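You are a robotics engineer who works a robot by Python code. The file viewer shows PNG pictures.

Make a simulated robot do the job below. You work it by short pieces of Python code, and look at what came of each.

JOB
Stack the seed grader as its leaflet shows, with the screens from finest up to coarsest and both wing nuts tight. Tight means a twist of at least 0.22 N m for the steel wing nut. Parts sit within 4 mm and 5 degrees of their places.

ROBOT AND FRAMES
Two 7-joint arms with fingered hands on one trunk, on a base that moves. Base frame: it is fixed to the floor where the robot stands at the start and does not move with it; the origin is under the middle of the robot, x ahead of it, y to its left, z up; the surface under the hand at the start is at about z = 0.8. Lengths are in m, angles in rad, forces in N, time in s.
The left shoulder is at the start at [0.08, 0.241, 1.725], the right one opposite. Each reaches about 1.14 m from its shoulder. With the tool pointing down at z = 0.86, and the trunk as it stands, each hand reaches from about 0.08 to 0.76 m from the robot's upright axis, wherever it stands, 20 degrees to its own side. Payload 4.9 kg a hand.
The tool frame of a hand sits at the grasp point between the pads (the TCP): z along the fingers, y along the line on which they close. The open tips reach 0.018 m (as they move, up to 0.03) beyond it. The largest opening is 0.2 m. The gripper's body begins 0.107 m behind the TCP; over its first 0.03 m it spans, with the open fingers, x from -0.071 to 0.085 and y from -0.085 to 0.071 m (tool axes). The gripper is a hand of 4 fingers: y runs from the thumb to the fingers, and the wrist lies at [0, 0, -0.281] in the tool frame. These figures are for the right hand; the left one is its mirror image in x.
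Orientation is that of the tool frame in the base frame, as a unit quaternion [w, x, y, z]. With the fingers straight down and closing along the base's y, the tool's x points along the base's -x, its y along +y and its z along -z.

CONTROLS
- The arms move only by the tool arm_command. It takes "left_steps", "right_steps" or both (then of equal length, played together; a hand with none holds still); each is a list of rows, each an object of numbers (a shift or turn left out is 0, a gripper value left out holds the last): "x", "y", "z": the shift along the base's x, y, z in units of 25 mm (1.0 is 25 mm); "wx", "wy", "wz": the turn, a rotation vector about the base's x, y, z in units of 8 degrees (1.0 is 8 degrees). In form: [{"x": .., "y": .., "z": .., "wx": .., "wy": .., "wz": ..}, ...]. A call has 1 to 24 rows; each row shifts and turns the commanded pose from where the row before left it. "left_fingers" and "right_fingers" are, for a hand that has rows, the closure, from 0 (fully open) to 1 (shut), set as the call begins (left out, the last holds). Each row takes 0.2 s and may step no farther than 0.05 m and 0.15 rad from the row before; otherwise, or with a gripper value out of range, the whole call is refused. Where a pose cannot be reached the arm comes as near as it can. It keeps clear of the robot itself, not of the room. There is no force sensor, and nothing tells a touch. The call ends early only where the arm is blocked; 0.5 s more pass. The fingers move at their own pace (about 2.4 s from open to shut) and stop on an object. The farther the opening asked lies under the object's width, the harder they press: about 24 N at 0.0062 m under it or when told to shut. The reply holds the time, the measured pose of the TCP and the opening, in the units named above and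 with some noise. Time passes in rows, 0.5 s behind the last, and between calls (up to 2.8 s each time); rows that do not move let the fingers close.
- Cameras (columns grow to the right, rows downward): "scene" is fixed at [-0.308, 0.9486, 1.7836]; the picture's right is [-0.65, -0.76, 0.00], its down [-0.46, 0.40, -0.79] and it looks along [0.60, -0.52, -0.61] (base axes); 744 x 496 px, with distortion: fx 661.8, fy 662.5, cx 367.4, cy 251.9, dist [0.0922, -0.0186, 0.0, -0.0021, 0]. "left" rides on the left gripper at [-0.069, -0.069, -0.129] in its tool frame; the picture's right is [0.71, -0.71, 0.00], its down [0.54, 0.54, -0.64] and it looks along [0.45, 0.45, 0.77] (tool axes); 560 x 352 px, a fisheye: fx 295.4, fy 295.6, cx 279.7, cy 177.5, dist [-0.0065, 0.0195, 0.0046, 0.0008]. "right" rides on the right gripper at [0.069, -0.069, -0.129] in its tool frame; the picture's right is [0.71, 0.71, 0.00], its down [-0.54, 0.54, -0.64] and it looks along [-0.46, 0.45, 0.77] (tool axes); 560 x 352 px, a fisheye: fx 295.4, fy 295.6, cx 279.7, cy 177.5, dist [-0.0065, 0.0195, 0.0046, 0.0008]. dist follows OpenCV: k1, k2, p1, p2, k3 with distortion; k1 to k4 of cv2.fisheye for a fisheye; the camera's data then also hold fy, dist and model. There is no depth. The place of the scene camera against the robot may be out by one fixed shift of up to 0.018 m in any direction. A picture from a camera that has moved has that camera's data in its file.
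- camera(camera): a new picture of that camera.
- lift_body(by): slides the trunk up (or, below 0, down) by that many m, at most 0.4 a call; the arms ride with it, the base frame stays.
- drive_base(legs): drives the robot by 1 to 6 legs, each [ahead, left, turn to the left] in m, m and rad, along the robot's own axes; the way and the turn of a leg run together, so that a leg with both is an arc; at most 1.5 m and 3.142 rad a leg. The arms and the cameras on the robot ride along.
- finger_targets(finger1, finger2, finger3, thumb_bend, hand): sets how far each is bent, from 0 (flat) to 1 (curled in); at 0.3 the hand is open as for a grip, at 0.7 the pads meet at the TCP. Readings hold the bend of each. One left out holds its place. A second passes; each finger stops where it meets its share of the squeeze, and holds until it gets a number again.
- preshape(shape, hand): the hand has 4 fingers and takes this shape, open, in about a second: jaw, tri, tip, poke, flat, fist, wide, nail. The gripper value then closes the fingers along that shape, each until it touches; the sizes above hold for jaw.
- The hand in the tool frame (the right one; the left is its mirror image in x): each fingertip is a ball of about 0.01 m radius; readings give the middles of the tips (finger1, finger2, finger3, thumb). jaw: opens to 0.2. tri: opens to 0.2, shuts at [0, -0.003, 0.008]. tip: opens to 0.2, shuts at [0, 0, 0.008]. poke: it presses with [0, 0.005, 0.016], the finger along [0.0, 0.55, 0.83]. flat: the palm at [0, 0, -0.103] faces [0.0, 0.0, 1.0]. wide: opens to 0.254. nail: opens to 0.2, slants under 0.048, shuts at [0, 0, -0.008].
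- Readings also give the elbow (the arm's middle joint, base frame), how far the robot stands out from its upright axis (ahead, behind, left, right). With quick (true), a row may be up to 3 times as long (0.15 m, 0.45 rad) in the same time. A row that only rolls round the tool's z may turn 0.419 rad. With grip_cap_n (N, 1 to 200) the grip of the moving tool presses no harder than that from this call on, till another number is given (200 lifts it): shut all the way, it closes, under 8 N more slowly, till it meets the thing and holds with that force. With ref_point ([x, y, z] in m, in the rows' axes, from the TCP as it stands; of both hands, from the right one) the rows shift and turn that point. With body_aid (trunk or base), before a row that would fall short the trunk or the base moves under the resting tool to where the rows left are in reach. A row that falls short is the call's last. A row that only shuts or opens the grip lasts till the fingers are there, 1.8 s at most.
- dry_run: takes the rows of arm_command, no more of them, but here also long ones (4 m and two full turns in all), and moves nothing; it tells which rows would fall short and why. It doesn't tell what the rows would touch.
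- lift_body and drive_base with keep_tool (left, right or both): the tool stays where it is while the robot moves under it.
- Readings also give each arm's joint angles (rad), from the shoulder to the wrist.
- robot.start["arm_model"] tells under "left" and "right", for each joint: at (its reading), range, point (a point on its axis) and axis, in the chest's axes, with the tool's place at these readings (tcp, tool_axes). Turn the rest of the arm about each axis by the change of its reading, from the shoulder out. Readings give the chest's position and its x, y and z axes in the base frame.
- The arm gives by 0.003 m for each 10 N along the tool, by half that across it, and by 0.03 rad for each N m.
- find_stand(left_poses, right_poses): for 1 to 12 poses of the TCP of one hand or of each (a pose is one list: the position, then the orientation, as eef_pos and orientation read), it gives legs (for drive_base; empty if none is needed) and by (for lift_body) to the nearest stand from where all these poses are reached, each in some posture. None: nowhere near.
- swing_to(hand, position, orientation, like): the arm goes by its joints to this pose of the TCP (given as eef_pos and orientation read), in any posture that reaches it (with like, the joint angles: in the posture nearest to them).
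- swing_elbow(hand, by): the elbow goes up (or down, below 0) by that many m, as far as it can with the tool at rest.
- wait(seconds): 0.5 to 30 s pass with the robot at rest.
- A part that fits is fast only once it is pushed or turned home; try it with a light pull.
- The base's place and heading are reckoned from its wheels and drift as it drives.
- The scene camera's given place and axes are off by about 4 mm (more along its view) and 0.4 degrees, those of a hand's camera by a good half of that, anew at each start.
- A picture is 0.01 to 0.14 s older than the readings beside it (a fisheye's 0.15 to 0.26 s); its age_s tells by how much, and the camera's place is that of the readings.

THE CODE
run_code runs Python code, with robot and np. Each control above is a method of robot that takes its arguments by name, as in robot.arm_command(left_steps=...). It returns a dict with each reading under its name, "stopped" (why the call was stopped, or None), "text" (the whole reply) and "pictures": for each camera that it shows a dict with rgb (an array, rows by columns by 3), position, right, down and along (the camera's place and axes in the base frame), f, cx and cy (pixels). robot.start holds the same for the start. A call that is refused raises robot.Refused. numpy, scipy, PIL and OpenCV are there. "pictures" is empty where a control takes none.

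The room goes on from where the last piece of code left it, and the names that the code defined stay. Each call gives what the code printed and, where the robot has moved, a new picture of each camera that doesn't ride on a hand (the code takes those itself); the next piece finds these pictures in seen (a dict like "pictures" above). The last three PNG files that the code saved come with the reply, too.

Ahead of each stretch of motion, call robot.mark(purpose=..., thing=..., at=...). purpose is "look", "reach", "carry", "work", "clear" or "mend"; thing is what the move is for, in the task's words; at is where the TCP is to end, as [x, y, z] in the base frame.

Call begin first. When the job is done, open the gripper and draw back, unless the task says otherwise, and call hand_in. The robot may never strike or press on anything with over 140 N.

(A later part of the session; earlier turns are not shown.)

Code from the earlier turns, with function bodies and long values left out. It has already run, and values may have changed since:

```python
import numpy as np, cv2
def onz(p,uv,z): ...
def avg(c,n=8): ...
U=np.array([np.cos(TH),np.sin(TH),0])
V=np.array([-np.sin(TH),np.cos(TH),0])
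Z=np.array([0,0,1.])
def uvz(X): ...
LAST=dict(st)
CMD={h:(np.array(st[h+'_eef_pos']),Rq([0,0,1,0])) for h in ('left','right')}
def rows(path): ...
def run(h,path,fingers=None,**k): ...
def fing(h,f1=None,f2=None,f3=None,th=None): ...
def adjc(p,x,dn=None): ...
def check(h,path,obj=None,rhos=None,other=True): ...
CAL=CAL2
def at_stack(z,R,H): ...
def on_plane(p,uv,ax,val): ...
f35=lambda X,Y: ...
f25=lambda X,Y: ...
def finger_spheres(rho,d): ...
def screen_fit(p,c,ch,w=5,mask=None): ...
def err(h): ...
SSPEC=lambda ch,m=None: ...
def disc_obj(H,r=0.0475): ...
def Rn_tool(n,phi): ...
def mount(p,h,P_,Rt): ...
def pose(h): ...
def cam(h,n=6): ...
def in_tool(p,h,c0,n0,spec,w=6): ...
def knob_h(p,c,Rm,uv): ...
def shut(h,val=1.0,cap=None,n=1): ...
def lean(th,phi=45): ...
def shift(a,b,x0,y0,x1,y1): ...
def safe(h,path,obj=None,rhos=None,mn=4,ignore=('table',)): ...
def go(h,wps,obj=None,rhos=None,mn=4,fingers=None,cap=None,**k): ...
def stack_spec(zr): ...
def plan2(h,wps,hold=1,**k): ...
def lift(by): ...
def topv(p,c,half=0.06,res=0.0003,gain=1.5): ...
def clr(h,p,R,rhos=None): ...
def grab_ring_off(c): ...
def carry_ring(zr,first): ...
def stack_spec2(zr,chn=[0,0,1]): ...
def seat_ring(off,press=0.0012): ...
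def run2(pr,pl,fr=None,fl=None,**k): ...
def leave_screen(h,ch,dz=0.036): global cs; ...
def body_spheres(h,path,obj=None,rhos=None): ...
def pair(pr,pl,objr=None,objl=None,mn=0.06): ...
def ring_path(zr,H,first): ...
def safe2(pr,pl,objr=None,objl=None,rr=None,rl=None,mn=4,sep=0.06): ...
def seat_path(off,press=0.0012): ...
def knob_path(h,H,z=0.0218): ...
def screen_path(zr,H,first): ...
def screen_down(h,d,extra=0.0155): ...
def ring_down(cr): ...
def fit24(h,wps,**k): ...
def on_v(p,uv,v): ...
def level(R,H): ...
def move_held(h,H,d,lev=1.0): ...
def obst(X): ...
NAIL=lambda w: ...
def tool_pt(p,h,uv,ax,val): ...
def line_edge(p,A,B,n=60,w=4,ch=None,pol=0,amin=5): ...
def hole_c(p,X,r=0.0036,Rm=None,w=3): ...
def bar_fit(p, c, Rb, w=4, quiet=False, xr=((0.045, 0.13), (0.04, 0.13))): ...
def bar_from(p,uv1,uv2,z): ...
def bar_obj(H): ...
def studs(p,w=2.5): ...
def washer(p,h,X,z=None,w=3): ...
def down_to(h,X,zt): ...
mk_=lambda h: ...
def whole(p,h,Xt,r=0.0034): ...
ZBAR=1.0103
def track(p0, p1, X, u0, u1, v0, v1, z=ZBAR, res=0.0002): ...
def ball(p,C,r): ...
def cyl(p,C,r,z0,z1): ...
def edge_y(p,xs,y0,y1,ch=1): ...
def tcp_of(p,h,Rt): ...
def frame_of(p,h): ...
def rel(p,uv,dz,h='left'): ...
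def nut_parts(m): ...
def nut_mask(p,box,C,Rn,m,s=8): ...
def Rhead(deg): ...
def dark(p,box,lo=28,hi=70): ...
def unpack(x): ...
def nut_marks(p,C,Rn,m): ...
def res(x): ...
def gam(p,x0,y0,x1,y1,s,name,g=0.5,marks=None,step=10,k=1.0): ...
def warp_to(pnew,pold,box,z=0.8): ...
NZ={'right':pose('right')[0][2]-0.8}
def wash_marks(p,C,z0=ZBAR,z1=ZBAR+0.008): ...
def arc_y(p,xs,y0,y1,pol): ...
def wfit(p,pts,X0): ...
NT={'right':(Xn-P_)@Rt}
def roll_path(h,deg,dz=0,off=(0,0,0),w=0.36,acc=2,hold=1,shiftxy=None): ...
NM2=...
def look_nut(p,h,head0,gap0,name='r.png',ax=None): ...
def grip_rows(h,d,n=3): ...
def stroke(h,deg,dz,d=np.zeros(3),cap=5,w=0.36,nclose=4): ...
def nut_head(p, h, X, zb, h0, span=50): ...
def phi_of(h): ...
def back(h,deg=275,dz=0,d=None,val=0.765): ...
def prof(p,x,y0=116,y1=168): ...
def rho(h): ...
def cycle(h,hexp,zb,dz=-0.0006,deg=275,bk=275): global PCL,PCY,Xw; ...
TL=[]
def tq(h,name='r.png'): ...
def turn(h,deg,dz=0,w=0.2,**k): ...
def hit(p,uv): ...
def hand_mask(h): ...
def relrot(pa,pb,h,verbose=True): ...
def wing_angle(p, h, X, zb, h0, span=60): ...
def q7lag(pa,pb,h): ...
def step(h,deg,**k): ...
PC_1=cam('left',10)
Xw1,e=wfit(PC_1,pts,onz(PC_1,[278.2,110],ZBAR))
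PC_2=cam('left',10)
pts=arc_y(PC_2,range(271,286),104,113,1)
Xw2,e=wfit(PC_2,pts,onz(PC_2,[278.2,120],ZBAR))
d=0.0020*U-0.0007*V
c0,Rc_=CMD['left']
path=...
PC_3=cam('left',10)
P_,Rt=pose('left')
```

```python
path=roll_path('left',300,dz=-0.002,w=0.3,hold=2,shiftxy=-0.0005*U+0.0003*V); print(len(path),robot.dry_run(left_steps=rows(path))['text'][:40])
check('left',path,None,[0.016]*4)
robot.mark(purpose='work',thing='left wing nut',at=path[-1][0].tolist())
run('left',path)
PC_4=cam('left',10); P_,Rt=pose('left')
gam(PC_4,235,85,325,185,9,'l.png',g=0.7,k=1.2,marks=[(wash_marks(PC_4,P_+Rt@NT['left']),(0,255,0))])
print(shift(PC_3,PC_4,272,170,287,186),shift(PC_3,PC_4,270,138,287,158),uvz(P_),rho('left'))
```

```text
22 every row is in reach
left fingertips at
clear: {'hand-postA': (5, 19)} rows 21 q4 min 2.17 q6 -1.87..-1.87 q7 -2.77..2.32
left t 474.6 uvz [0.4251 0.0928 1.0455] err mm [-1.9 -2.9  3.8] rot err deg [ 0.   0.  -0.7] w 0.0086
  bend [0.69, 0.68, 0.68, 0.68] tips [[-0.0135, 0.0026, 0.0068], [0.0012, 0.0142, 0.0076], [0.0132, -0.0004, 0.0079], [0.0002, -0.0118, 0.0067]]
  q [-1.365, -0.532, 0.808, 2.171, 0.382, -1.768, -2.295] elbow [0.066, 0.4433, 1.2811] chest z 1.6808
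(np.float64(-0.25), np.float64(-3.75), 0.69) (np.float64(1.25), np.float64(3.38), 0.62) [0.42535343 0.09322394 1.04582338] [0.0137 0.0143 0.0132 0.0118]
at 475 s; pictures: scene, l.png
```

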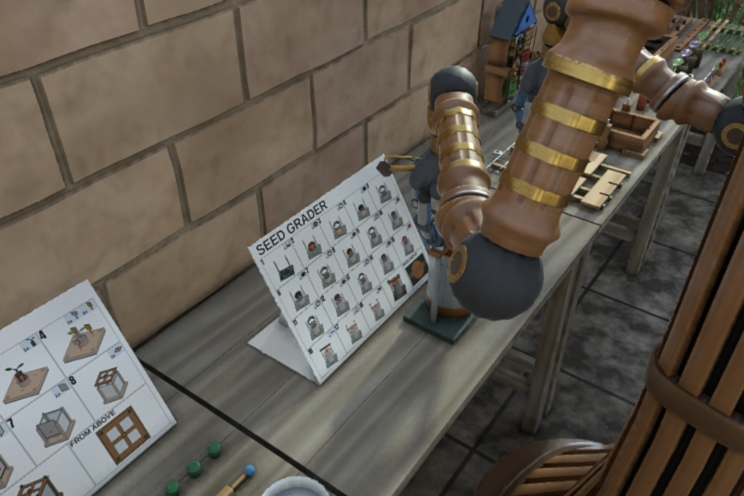

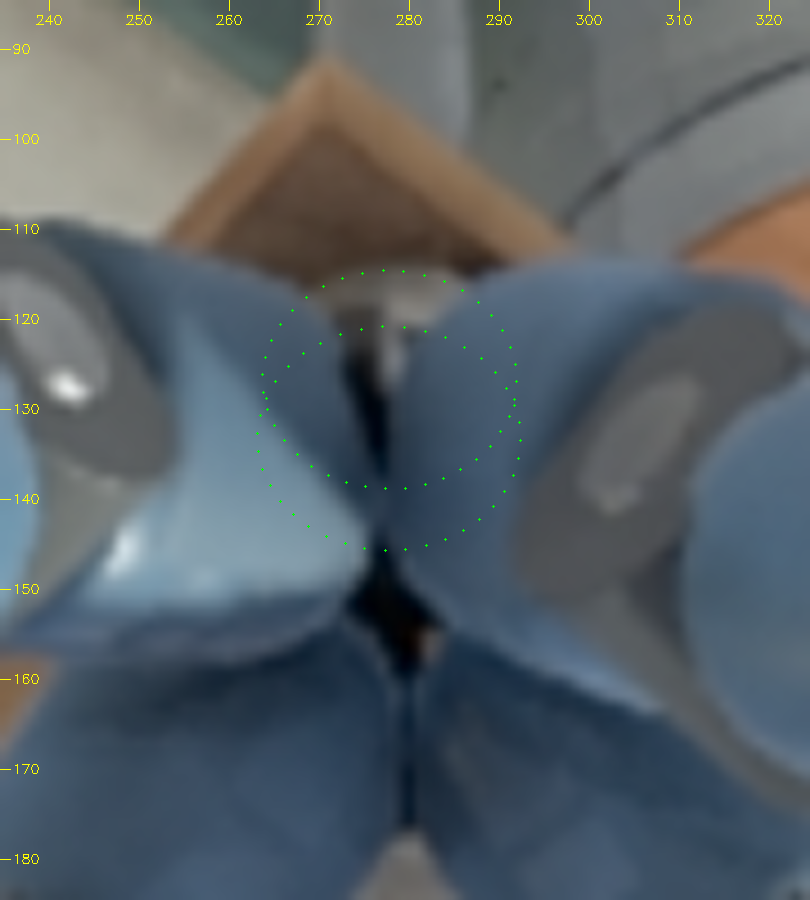

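```python
shut('left',0.765)
PC_5=cam('left',10); Xw,pts=look_nut(PC_5,'left',0,0); hd=wing_angle(PC_5,'left',Xw,1.023,phi_of('left')+45+5,25); print(hd,phi_of('left'))
gam(PC_5,235,95,325,190,9,'l.png',g=0.7,k=1.2,marks=[wash_marks(PC_5,Xw),(nut_marks(PC_5,np.r_[Xw[:2],1.0232],Rhead(hd),NM2),(0,255,0))])
```

```text
left t 476.2 uvz [0.4278 0.0942 1.0435] err mm [ 0.8 -1.5  1.8] rot err deg [ 0.09  0.07 -0.29] w 0.0468
  bend [0.6, 0.61, 0.61, 0.61] tips [[-0.0329, 0.0008, 0.0071], [-0.0007, 0.033, 0.0078], [0.0333, -0.0004, 0.0082], [-0.0003, -0.0333, 0.0081]]
  q [-1.363, -0.534, 0.808, 2.171, 0.382, -1.766, -2.292] elbow [0.0677, 0.4441, 1.2805] chest z 1.6833
washer [0.4277 0.0934 1.0103] in tool [0.0005 0.0002 0.0344] 32 0.17
225.0 175.0
at 476 s; pictures: scene, l.png
```

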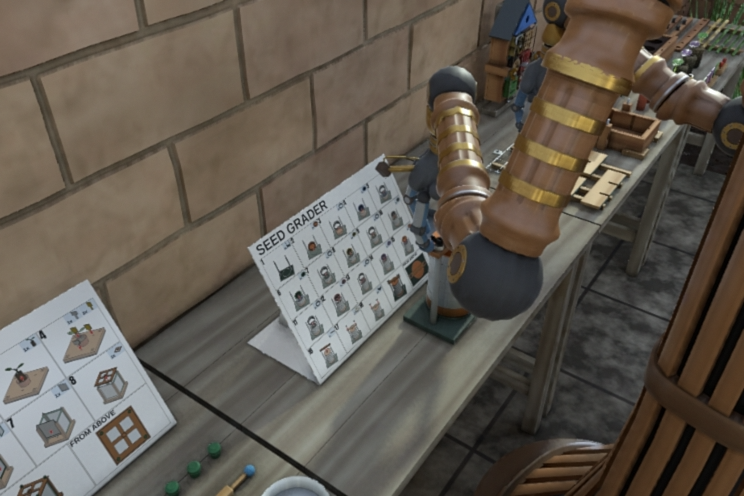

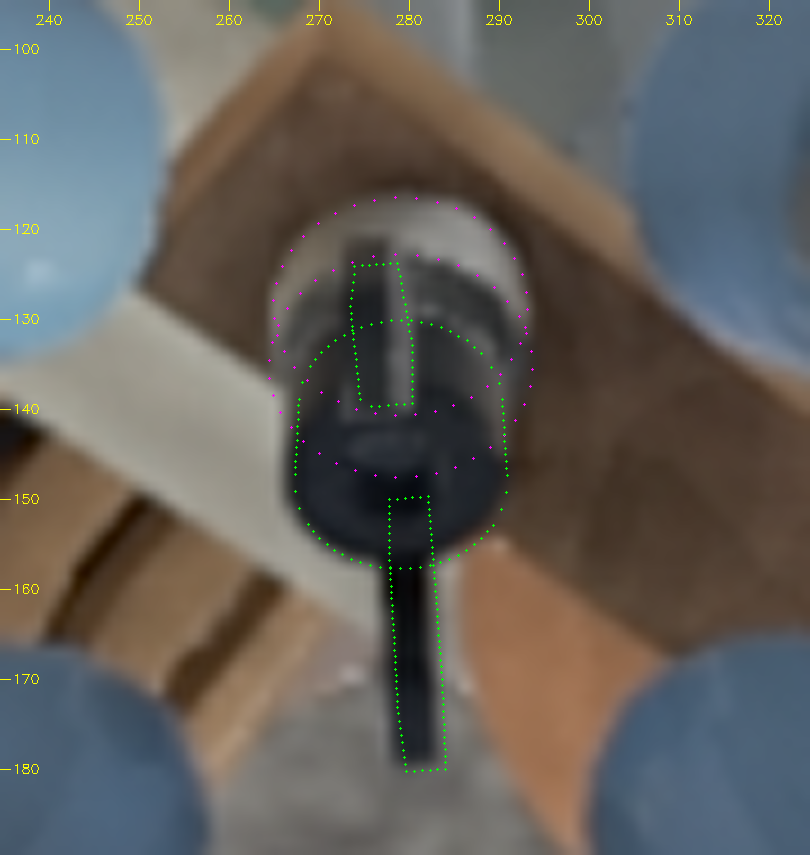

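```python
path=roll_path('left',-275,dz=-0.004,w=0.41,hold=2); print(robot.dry_run(left_steps=rows(path))['text'][:40])
robot.mark(purpose='reach',thing='left wing nut',at=path[-1][0].tolist())
run('left',path)
PC_6=cam('left',10); Xw,pts=look_nut(PC_6,'left',0,0); hd=wing_angle(PC_6,'left',Xw,1.0222,45,25); print(hd,phi_of('left'))
gam(PC_6,235,95,325,190,9,'l.png',g=0.7,k=1.2,marks=[wash_marks(PC_6,Xw),(nut_marks(PC_6,np.r_[Xw[:2],1.0222],Rhead(hd),NM2),(0,255,0))])
```

```text
every row is in reach
left fingertips at
left t 479.7 uvz [0.4267 0.0925 1.0408] err mm [-0.3 -3.2  3.1] rot err deg [0.   0.   0.04] w 0.0468
  bend [0.6, 0.61, 0.61, 0.61] tips [[-0.0334, 0.0003, 0.0084], [-0.0006, 0.034, 0.0078], [0.0333, -0.0004, 0.0082], [-0.0003, -0.0333, 0.0081]]
  q [-0.216, -0.298, 0.04, 2.161, 0.012, -1.861, 1.988] elbow [-0.0102, 0.2612, 1.2418] chest z 1.6833
washer [0.4253 0.093  1.0103] in tool [0.0013 0.0006 0.0314] 32 0.22
45.0 89.99999999999999
at 480 s; pictures: scene, l.png
```

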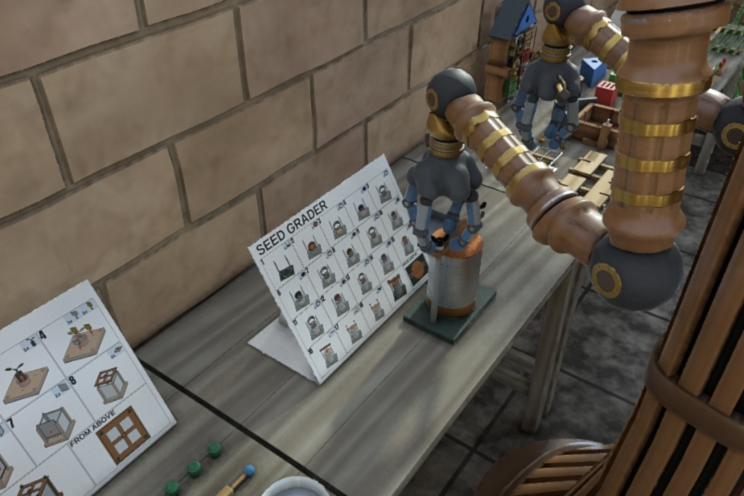

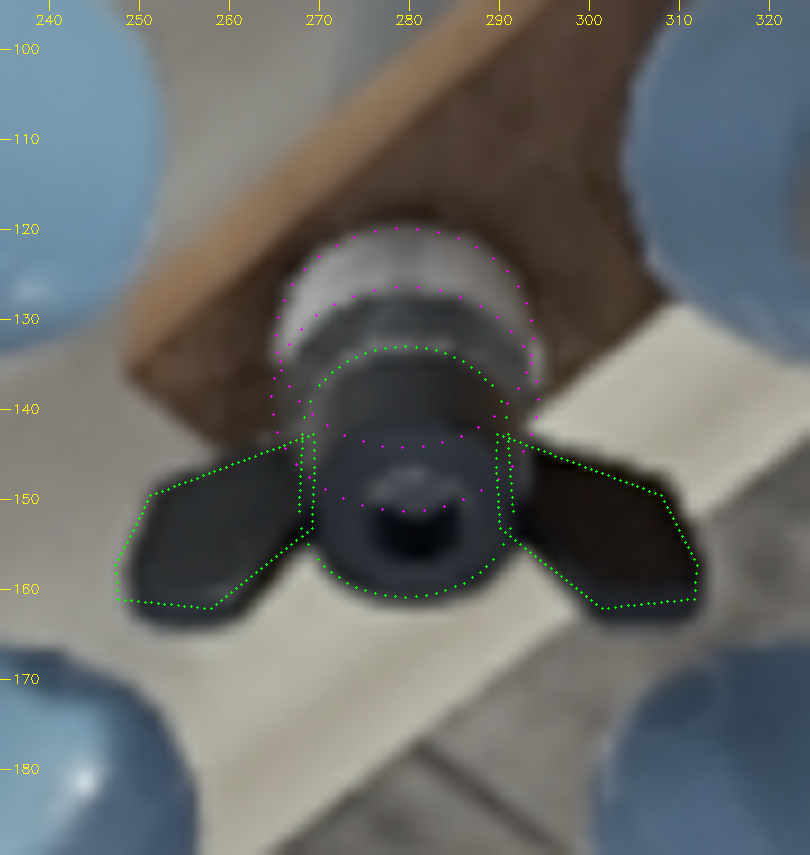

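```python
def cycle(h,hexp,zb,dz=-0.0007,deg=275,bk=275,d=np.zeros(3),tag=''):
    global Xw,PCY,PCL
    stroke(h,deg,dz,d=d,cap=5,nclose=3)
    PCL=cam(h,6); gam(PCL,235,95,325,190,7,'c'+tag+'.png',g=0.7,k=1.2); T=np.array(LAST[h+'_fingertips'])
    lat=np.array([T[0,1],-T[2,1],T[1,0],-T[3,0]]); print(rho(h),'lateral',lat)
    if rho(h).mean()<0.0163 and max(abs(lat[:2].mean()),abs(lat[2:].mean()))<0.0017:
        back(h,bk)
        PCY=cam(h,10); Xw,pts=look_nut(PCY,h,0,0); hd=wing_angle(PCY,h,Xw,zb,hexp,40); print('wings',hd,'expected',hexp)
        gam(PCY,235,105,325,190,9,'o'+tag+'.png',g=0.7,k=1.2,step=5,marks=[wash_marks(PCY,Xw),(nut_marks(PCY,np.r_[Xw[:2],zb],Rhead(hexp),NM2),(0,255,0))])
        return abs(hd-hexp)<10
    return False
ok=cycle('left',135,1.0222,d=-0.001*U,tag='1')
if ok: ok=cycle('left',45,1.0215,tag='2')
print(ok)
```

```text
19 rows
left t 485.3 uvz [0.4259 0.0931 1.0401] err mm [-0.1 -2.6  3.1] rot err deg [ 0.07 -0.09 -0.29] w 0.0087
  bend [0.67, 0.67, 0.68, 0.68] tips [[-0.0148, 0.0002, 0.0096], [-0.0002, 0.0159, 0.0078], [0.0152, -0.0003, 0.0091], [0.0005, -0.0147, 0.0084]]
  q [-1.354, -0.529, 0.798, 2.161, 0.372, -1.759, -2.297] elbow [0.0652, 0.4443, 1.2844] chest z 1.6824
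[0.0148 0.0159 0.0152 0.0147] lateral [ 0.0002  0.0003 -0.0002 -0.0005]
left t 489.7 uvz [0.4262 0.0917 1.0385] err mm [ 0.2 -4.   1.5] rot err deg [-0.23  0.03  0.27] w 0.046
  bend [0.61, 0.61, 0.61, 0.61] tips [[-0.0326, 0.0004, 0.0082], [0.0003, 0.0321, 0.0074], [0.0329, -0.0001, 0.0078], [0.0005, -0.0326, 0.0082]]
  q [-0.213, -0.302, 0.037, 2.159, 0.016, -1.857, 1.991] elbow [-0.0092, 0.2634, 1.2435] chest z 1.6828
washer [0.4268 0.0933 1.0103] in tool [-0.0008  0.0009  0.0289] 33 0.23
wings 137.0 expected 135
19 rows
left t 495.1 uvz [0.4277 0.0925 1.0378] err mm [ 1.7 -3.2  1.5] rot err deg [ 0.21  0.29 -0.12] w 0.0069
  bend [0.68, 0.67, 0.68, 0.69] tips [[-0.0155, -0.0007, 0.0091], [-0.0007, 0.0162, 0.0084], [0.0138, 0.0, 0.008], [0.0, -0.0133, 0.0092]]
  q [-1.347, -0.52, 0.799, 2.154, 0.37, -1.766, -2.306] elbow [0.0648, 0.4418, 1.2783] chest z 1.6837
[0.0155 0.0162 0.0138 0.0133] lateral [-0.0007 -0.     -0.0007 -0.    ]
left t 499.6 uvz [0.4257 0.093  1.0377] err mm [-0.3 -2.7  1.4] rot err deg [-0.11  0.01  0.04] w 0.0469
  bend [0.61, 0.61, 0.61, 0.6] tips [[-0.0339, 0.0005, 0.0076], [0.0004, 0.0326, 0.0081], [0.0329, -0.0001, 0.0079], [0.0003, -0.0333, 0.0082]]
  q [-0.199, -0.304, 0.024, 2.157, 0.009, -1.852, 1.984] elbow [-0.0106, 0.2617, 1.2431] chest z 1.6831
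washer [0.428  0.0937 1.0103] in tool [-0.0024  0.0009  0.0276] 32 0.18
wings 39.0 expected 45
True
at 500 s; pictures: scene, o1.png, c2.png, o2.png
```

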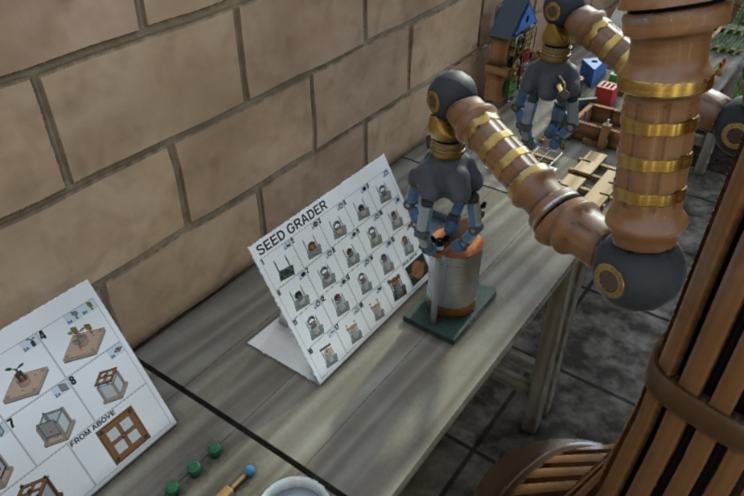

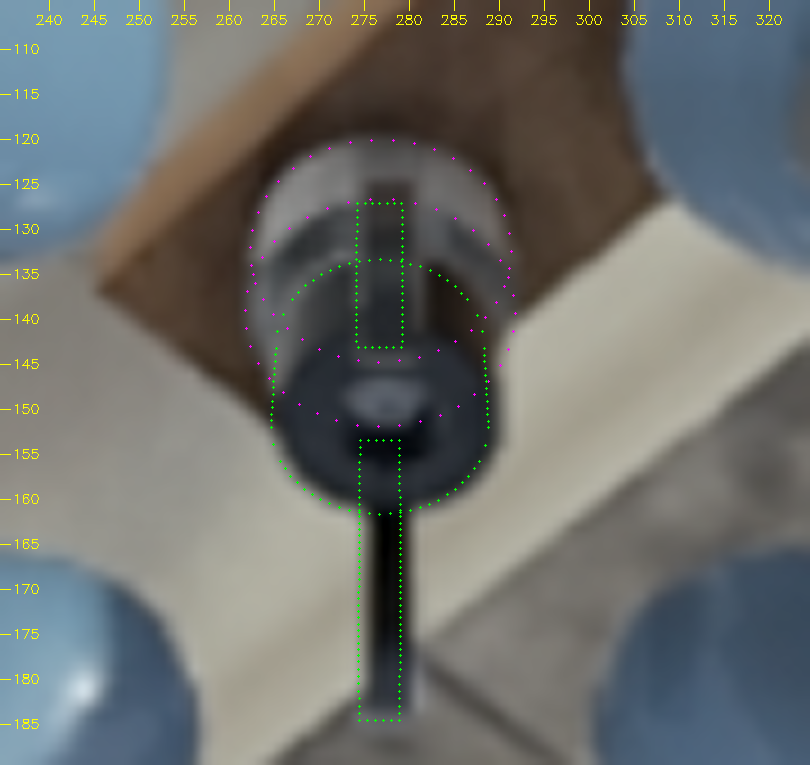

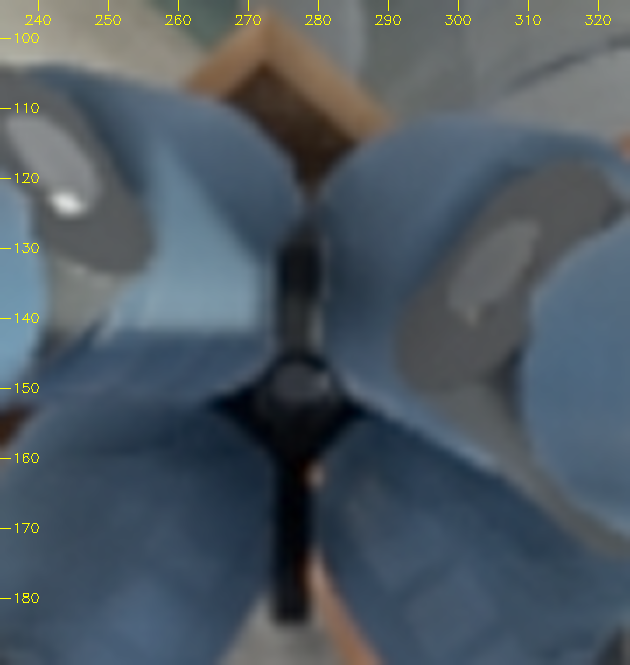

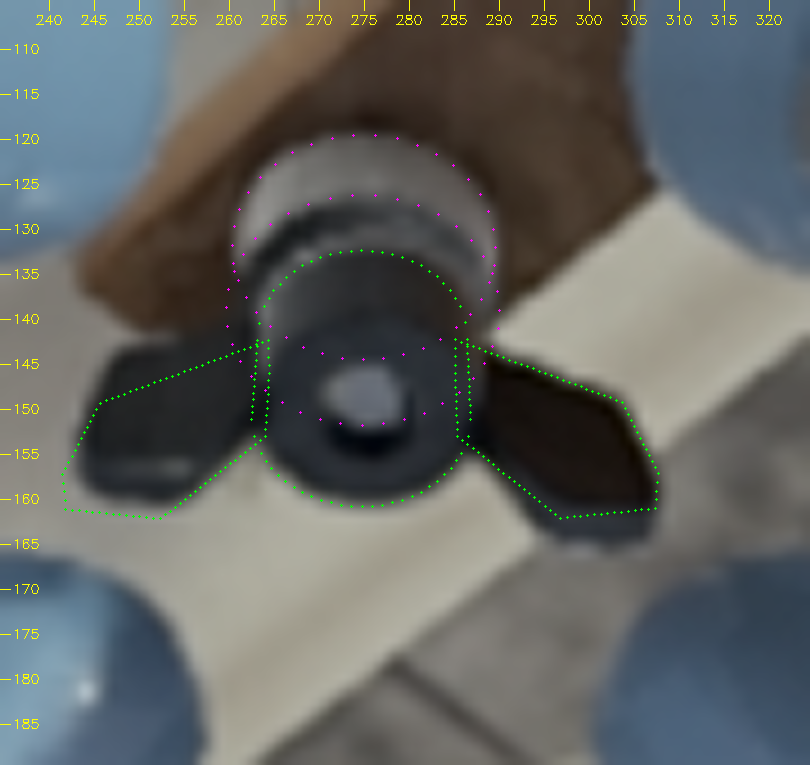

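```python
ok=cycle('left',135,1.0207,dz=-0.0005,d=0.0014*U+0.0006*V,tag='1')
if ok:
    P_,Rt=pose('left'); dd=(Xw-P_)*[1,1,0]; dd=dd*0.6 if np.linalg.norm(dd)>0.0012 else dd*0
    ok=cycle('left',45,1.020,dz=-0.0005,d=dd,tag='2')
print(ok)
```

```text
19 rows
left t 503.6 uvz [0.4274 0.0953 1.0368] err mm [ 0. -1.  1.] rot err deg [ 0.07 -0.09 -0.05] w 0.011
  bend [0.69, 0.67, 0.68, 0.68] tips [[-0.0133, -0.0002, 0.0074], [0.0023, 0.0172, 0.008], [0.0163, -0.0003, 0.0083], [0.0003, -0.0133, 0.0074]]
  q [-1.316, -0.51, 0.784, 2.152, 0.356, -1.763, -2.327] elbow [0.0605, 0.4338, 1.2786] chest z 1.6826
[0.0133 0.0174 0.0163 0.0133] lateral [-0.0002  0.0003  0.0023 -0.0003]
left t 508.0 uvz [0.4273 0.0933 1.0367] err mm [-0.1 -3.   0.9] rot err deg [ 0.23 -0.03  0.27] w 0.0466
  bend [0.61, 0.61, 0.61, 0.61] tips [[-0.0332, 0.0009, 0.0079], [0.0003, 0.0329, 0.0084], [0.0329, 0.0006, 0.008], [0.0008, -0.0333, 0.0085]]
  q [-0.192, -0.297, 0.019, 2.15, 0.002, -1.852, 1.984] elbow [-0.0085, 0.2573, 1.2435] chest z 1.6841
washer [0.4268 0.0931 1.0103] in tool [ 0.0015 -0.0002  0.027 ] 32 0.2
wings 140.5 expected 135
19 rows
left t 513.4 uvz [0.4272 0.0931 1.0373] err mm [ 0.7 -3.1  2. ] rot err deg [ 0.05  0.32 -0.05] w 0.0088
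  bend [0.68, 0.68, 0.68, 0.68] tips [[-0.0151, 0.0005, 0.0092], [-0.0005, 0.0147, 0.0093], [0.0148, 0.0004, 0.0097], [-0.0001, -0.0141, 0.0076]]
  q [-1.316, -0.506, 0.785, 2.152, 0.358, -1.77, -2.325] elbow [0.0614, 0.432, 1.2763] chest z 1.6831
[0.0151 0.0147 0.0148 0.0141] lateral [ 0.0005 -0.0004 -0.0005  0.0001]
left t 517.8 uvz [0.4272 0.093  1.0371] err mm [ 0.7 -3.2  1.8] rot err deg [0.03 0.23 0.49] w 0.0462
  bend [0.61, 0.61, 0.6, 0.61] tips [[-0.032, -0.0002, 0.0083], [0.0003, 0.0328, 0.0074], [0.0338, -0.0003, 0.009], [0.0003, -0.0326, 0.0079]]
  q [-0.18, -0.298, 0.014, 2.152, 0.005, -1.855, 1.981] elbow [-0.011, 0.2573, 1.2456] chest z 1.684
washer [0.427  0.0928 1.0103] in tool [-0.0002 -0.0007  0.0276] 33 0.13
wings 46.0 expected 45
True
at 518 s; pictures: scene, o1.png, c2.png, o2.png
```

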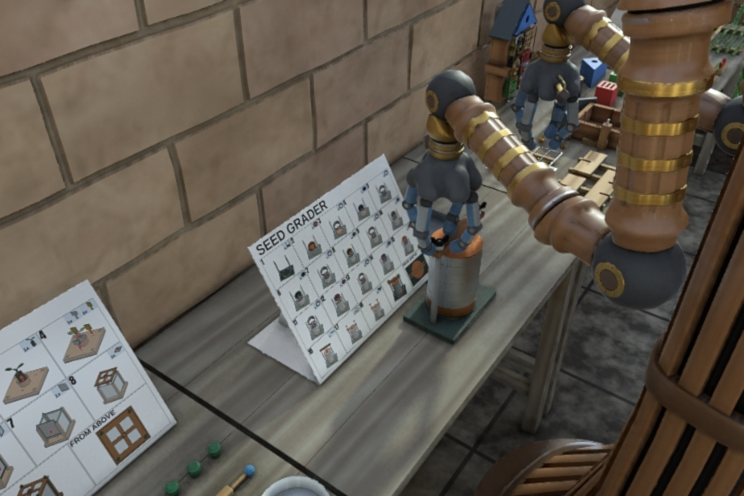

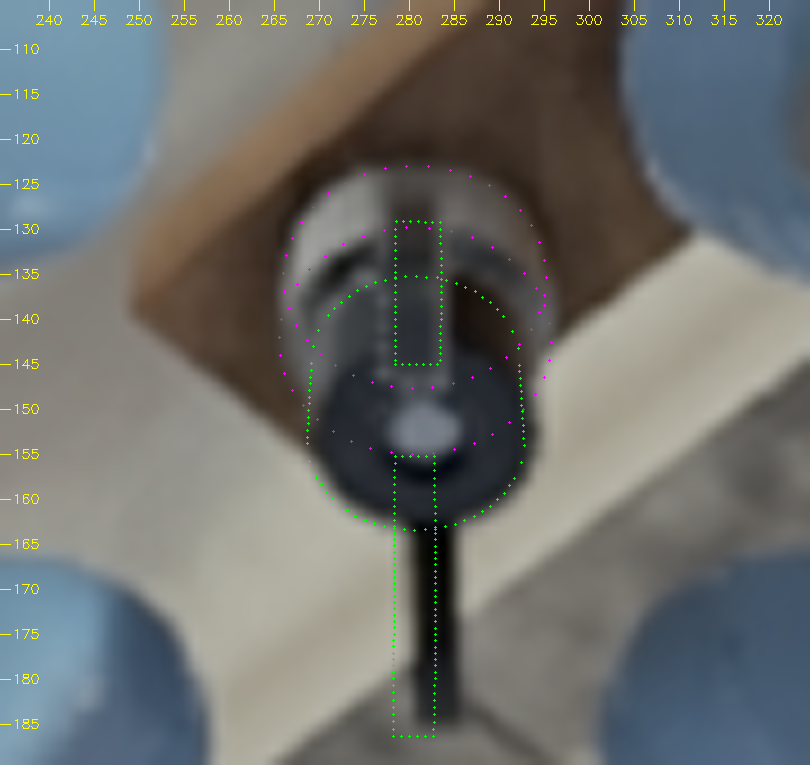

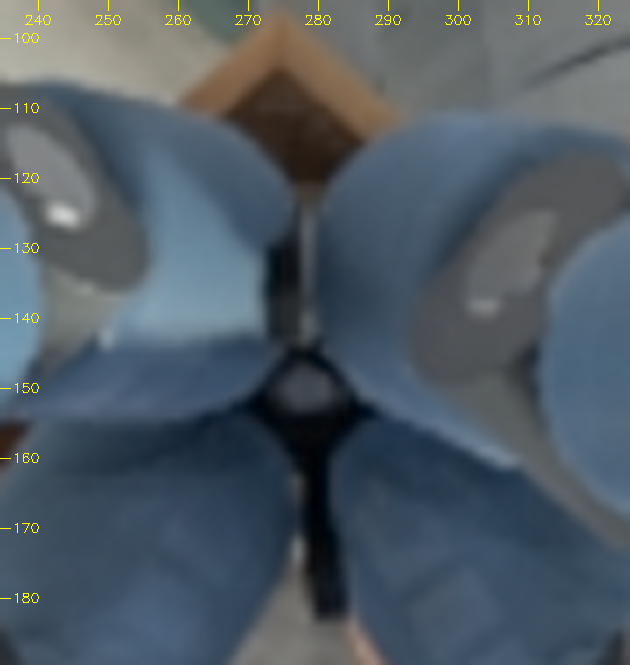

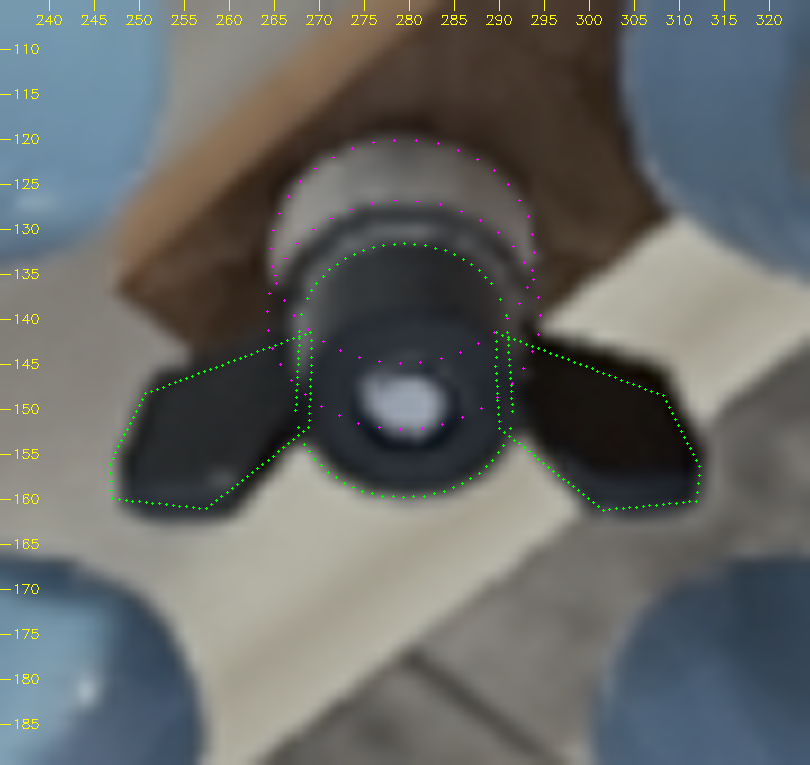

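```python
def loaded(h):
    T=np.array(LAST[h+'_fingertips']); lat=np.array([T[0,1],-T[2,1],T[1,0],-T[3,0]]); print(rho(h),'lateral',lat)
    return rho(h).mean()>0.0163 or max(abs(lat[:2].mean()),abs(lat[2:].mean()))>0.0012
stroke('left',170,-0.0003,cap=5,nclose=3)
tq('left','c1.png')
if not loaded('left'):
    turn('left',105,w=0.3); tq('left','c2.png'); print(loaded('left'))
```

```text
14 rows
left t 522.3 uvz [0.4273 0.0921 1.0396] err mm [ 0.8 -4.2  4.6] rot err deg [ 0.01  0.46 -0.33] w 0.0076
  bend [0.68, 0.68, 0.69, 0.68] tips [[-0.0155, -0.0003, 0.0078], [-0.0013, 0.0141, 0.0097], [0.0124, 0.0014, 0.0081], [0.0003, -0.0156, 0.0089]]
  q [-0.81, -0.346, 0.487, 2.152, 0.169, -1.845, -0.773] elbow [0.0123, 0.3409, 1.249] chest z 1.6826
phi -80.0 lag -0.33 -0.32 q7 -0.773 rho [0.0155 0.0142 0.0125 0.0156] tip ang [1.1 5.3 6.4 1.1] w 0.0076
[0.0155 0.0142 0.0125 0.0156] lateral [-0.0003 -0.0014 -0.0013 -0.0003]
phi 175.0 lag -0.21 -0.17 q7 -2.332 rho [0.0142 0.0139 0.014  0.0138] tip ang [ 2.4 -2.5 -1.6 -0.8] w 0.0076
[0.0142 0.0139 0.014  0.0138] lateral [-0.0006  0.0004  0.0006  0.0002]
False
at 524 s; pictures: scene, c1.png, c2.png
```

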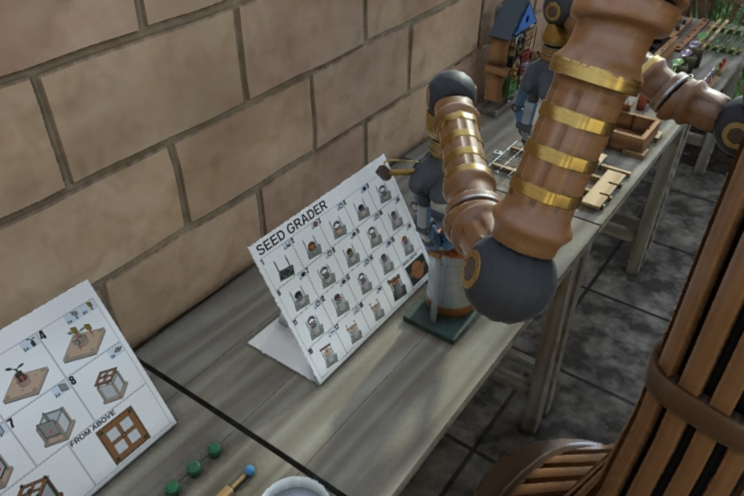

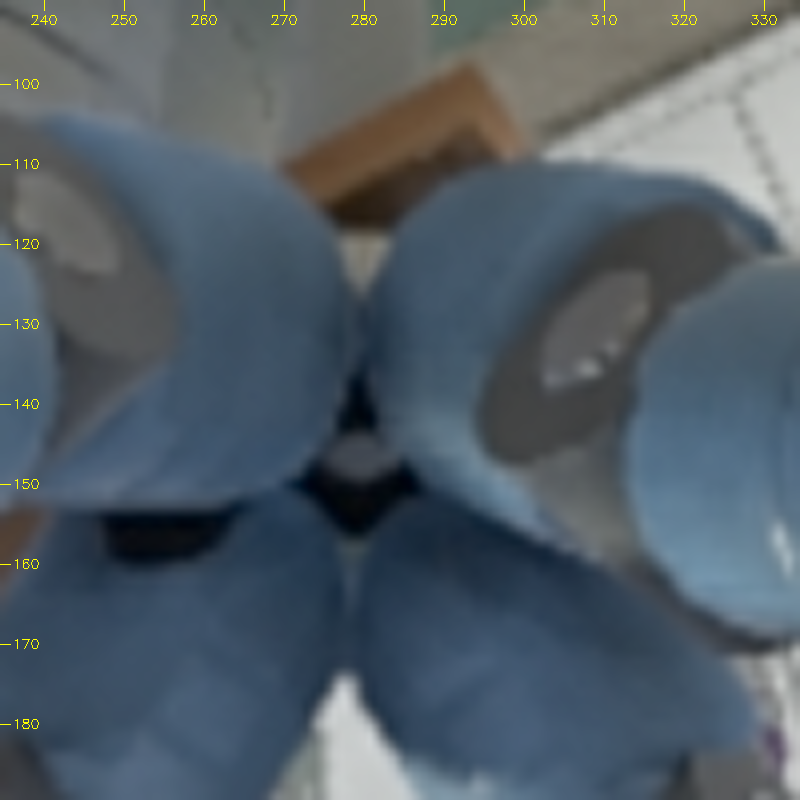

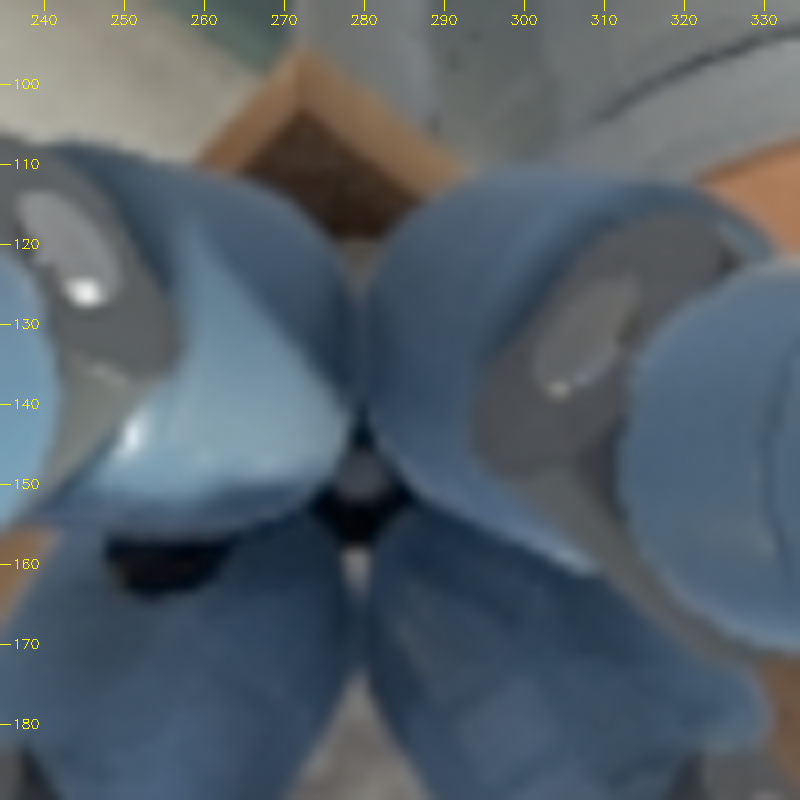

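```python
p0=CMD['left']; path=[p0]+roll_path('left',-277,w=0.41,dz=-0.0003,hold=2)
robot.mark(purpose='reach',thing='left wing nut',at=path[-1][0].tolist())
run('left',path,fingers=0.765,grip_cap_n=200)
PCY=tq('left'); Xw,pts=look_nut(PCY,'left',0,0); hd=wing_angle(PCY,'left',Xw,1.0193,137,40); print('wings',hd,phi_of('left'))
gam(PCY,235,105,325,190,9,'r.png',g=0.7,k=1.2,step=5,marks=[wash_marks(PCY,Xw),(nut_marks(PCY,np.r_[Xw[:2],1.0193],Rhead(hd),NM2),(0,255,0))])
```

```text
left t 528.9 uvz [0.4269 0.0915 1.0386] err mm [ 0.4 -4.8  3.9] rot err deg [-0.23  0.02  0.47] w 0.0467
  bend [0.61, 0.6, 0.61, 0.61] tips [[-0.033, -0.0003, 0.0083], [-0.0003, 0.0334, 0.0086], [0.0324, 0.0003, 0.0085], [0.0001, -0.0328, 0.0085]]
  q [-0.18, -0.3, 0.014, 2.155, 0.007, -1.85, 2.016] elbow [-0.0121, 0.2594, 1.2444] chest z 1.683
phi 92.0 lag 0.47 0.47 q7 2.016 rho [0.033  0.0334 0.0324 0.0328] tip ang [0.5 0.5 0.5 0.2] w 0.0467
washer [0.4274 0.0916 1.0103] in tool [ 0.0001 -0.0003  0.0288] 33 0.22
wings 141.5 91.99999999999999
at 529 s; pictures: scene, r.png
```

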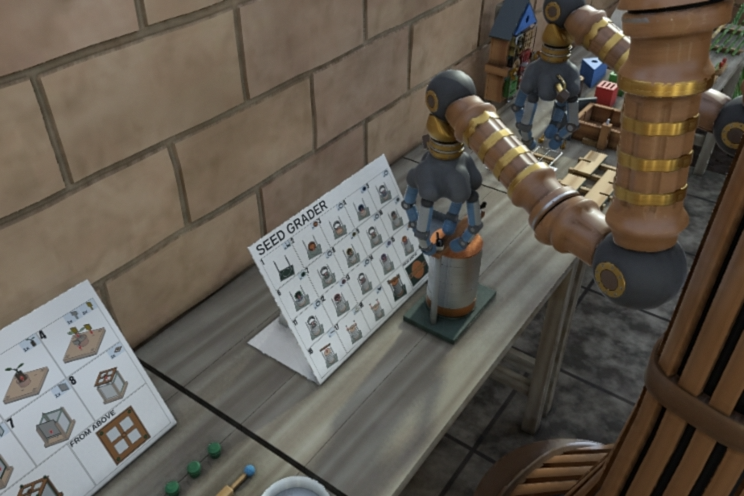

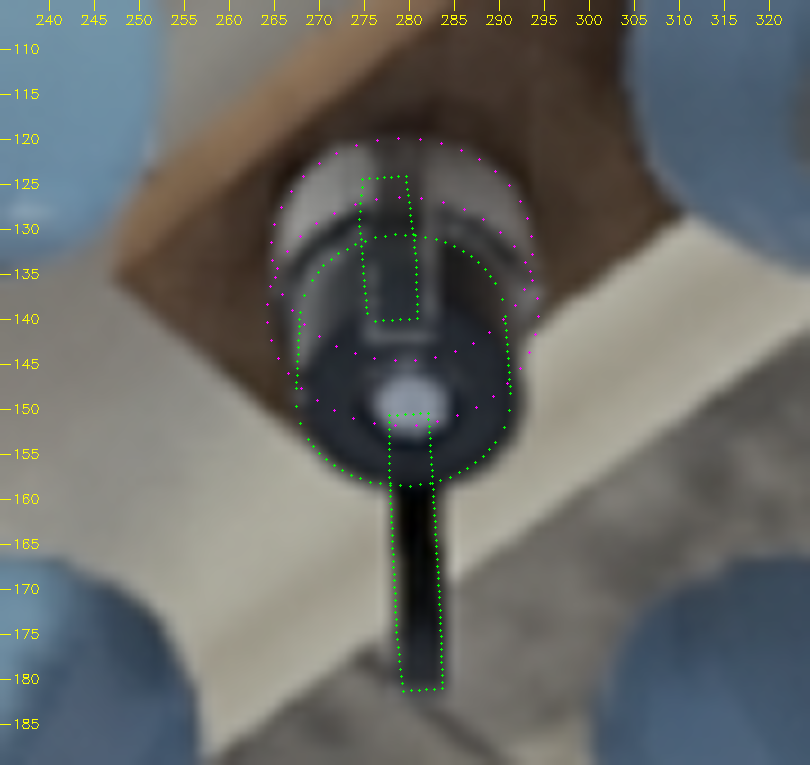

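```python
robot.mark(purpose='work',thing='left wing nut',at=CMD['left'][0].tolist())
fing('left',0.678,None,0.678,None)
tq('left','c1.png')
S_before=adjc(avg('scene',8),CAL['S'])
if abs(rho('left')[[0,2]].mean()-0.016)<0.0022:
    turn('left',100,w=0.25); tq('left','c2.png'); print(LAST['left_fingertips'])
```

```text
bend [0.66, 0.6, 0.66, 0.61] tips [[-0.0191, 0.0003, 0.0089], [-0.0003, 0.0334, 0.0086], [0.0187, 0.0008, 0.0091], [0.0001, -0.0328, 0.0085]] w 0.0235 fingers
phi 92.0 lag 0.34 0.34 q7 2.014 rho [0.0191 0.0334 0.0187 0.0328] tip ang [-0.9  0.5  2.4  0.2] w 0.0235
at 530 s; pictures: scene, c1.png
```

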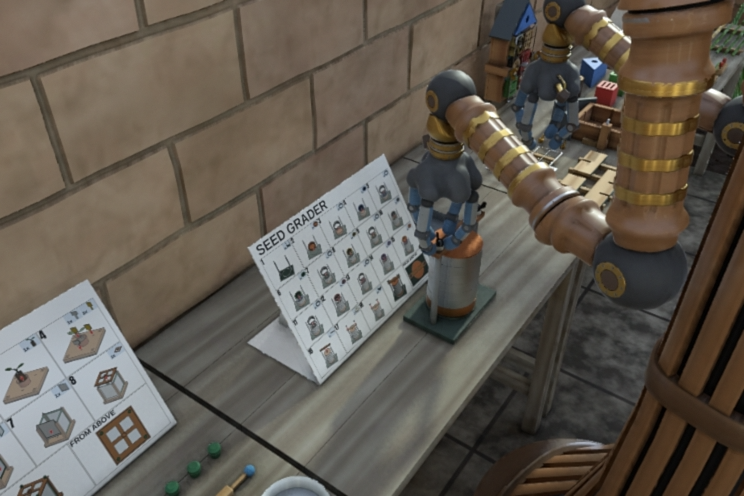

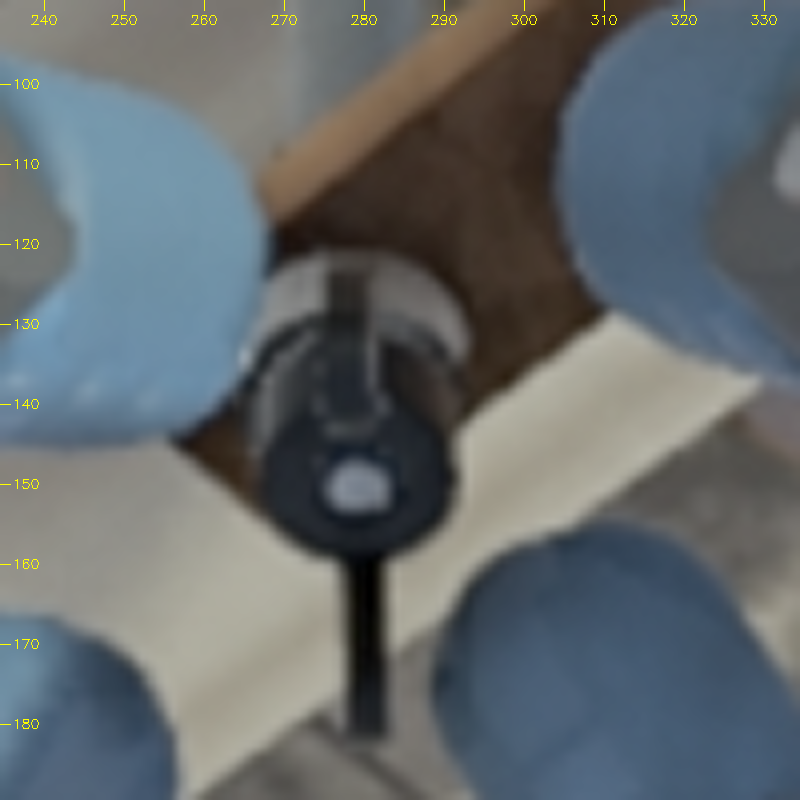

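```python
q=cam('left',6); gam(q,235,90,335,190,8,'c1.png',g=0.7,k=1.2)
```

```text
at 530 s; pictures: c1.png
```

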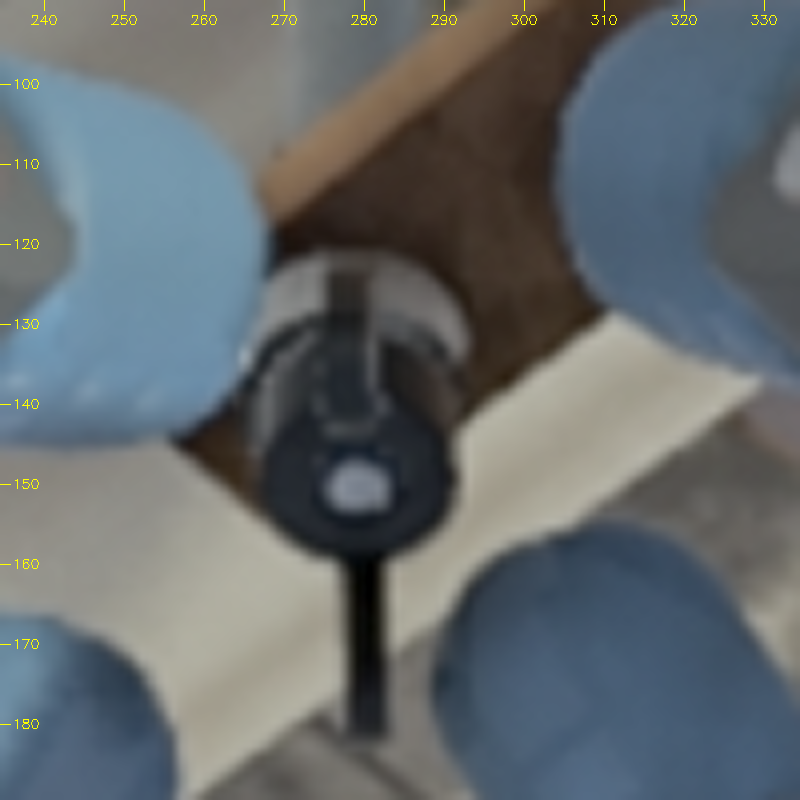

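```python
turn('left',100,w=0.25); tq('left','c2.png'); print(LAST['left_fingertips'],LAST['left_bend'])
```

```text
phi -8.0 lag 0.44 0.51 q7 0.379 rho [0.0197 0.0334 0.0196 0.0328] tip ang [-14.7   0.5 -18.2   0.2] w 0.0277
[[-0.0191, 0.005, 0.0092], [-0.0003, 0.0334, 0.0086], [0.0186, -0.0061, 0.0075], [0.0001, -0.0328, 0.0085]] [0.66, 0.6, 0.67, 0.61]
at 532 s; pictures: scene, c2.png
```

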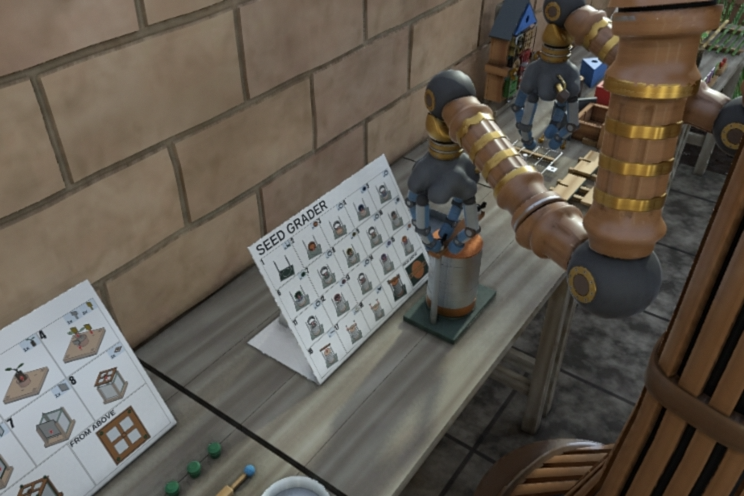

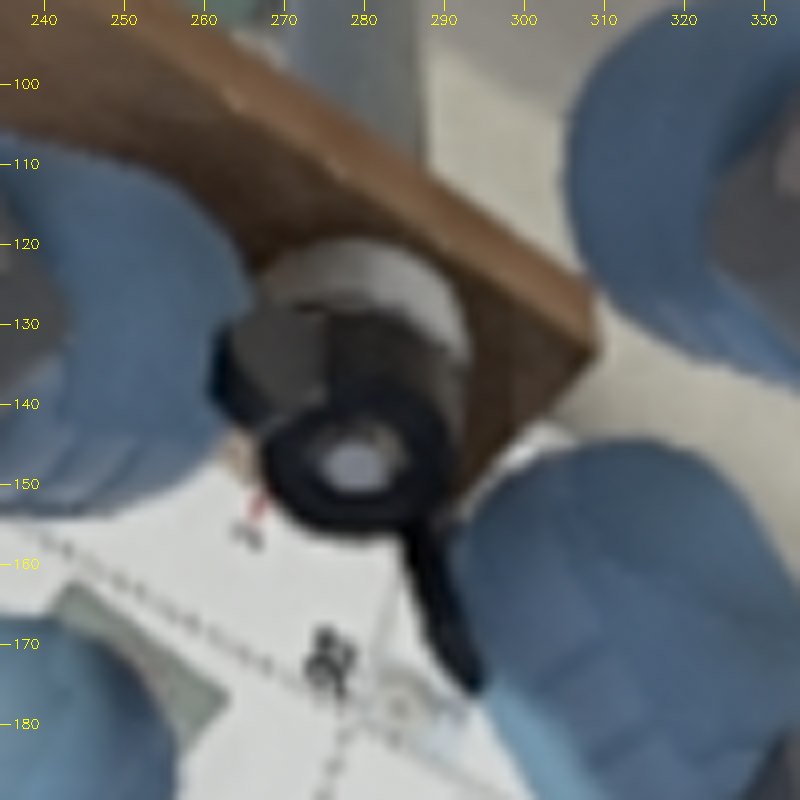

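```python
def nutang(p,h,h0):
    P_,Rt=frame_of(p,h); return wing_angle(p,h,P_,1.0188,h0,30)
print('wings',nutang(TL[-1][2],'left',phi_of('left')+45+28))
fing('left',0.695,None,0.695,None)
tq('left'); a,b=TL[-2:]; q7lag(a[2],b[2],'left')
```

```text
wings 70.5
bend [0.65, 0.6, 0.66, 0.61] tips [[-0.0196, 0.0052, 0.0128], [-0.0003, 0.0334, 0.0086], [0.0171, -0.0063, 0.0106], [0.0001, -0.0328, 0.0085]] w 0.0277 fingers
phi -8.0 lag 0.68 0.68 q7 0.380 rho [0.0203 0.0334 0.0182 0.0328] tip ang [-14.9   0.5 -20.2   0.2] w 0.0277
rot [-0.052 -0.015  0.29 ] shift mm [ 0.53 -0.21  1.18] n [129 154   7  53] res 0.09 shoulder yaw 0.04
at 533 s; pictures: scene, r.png
```

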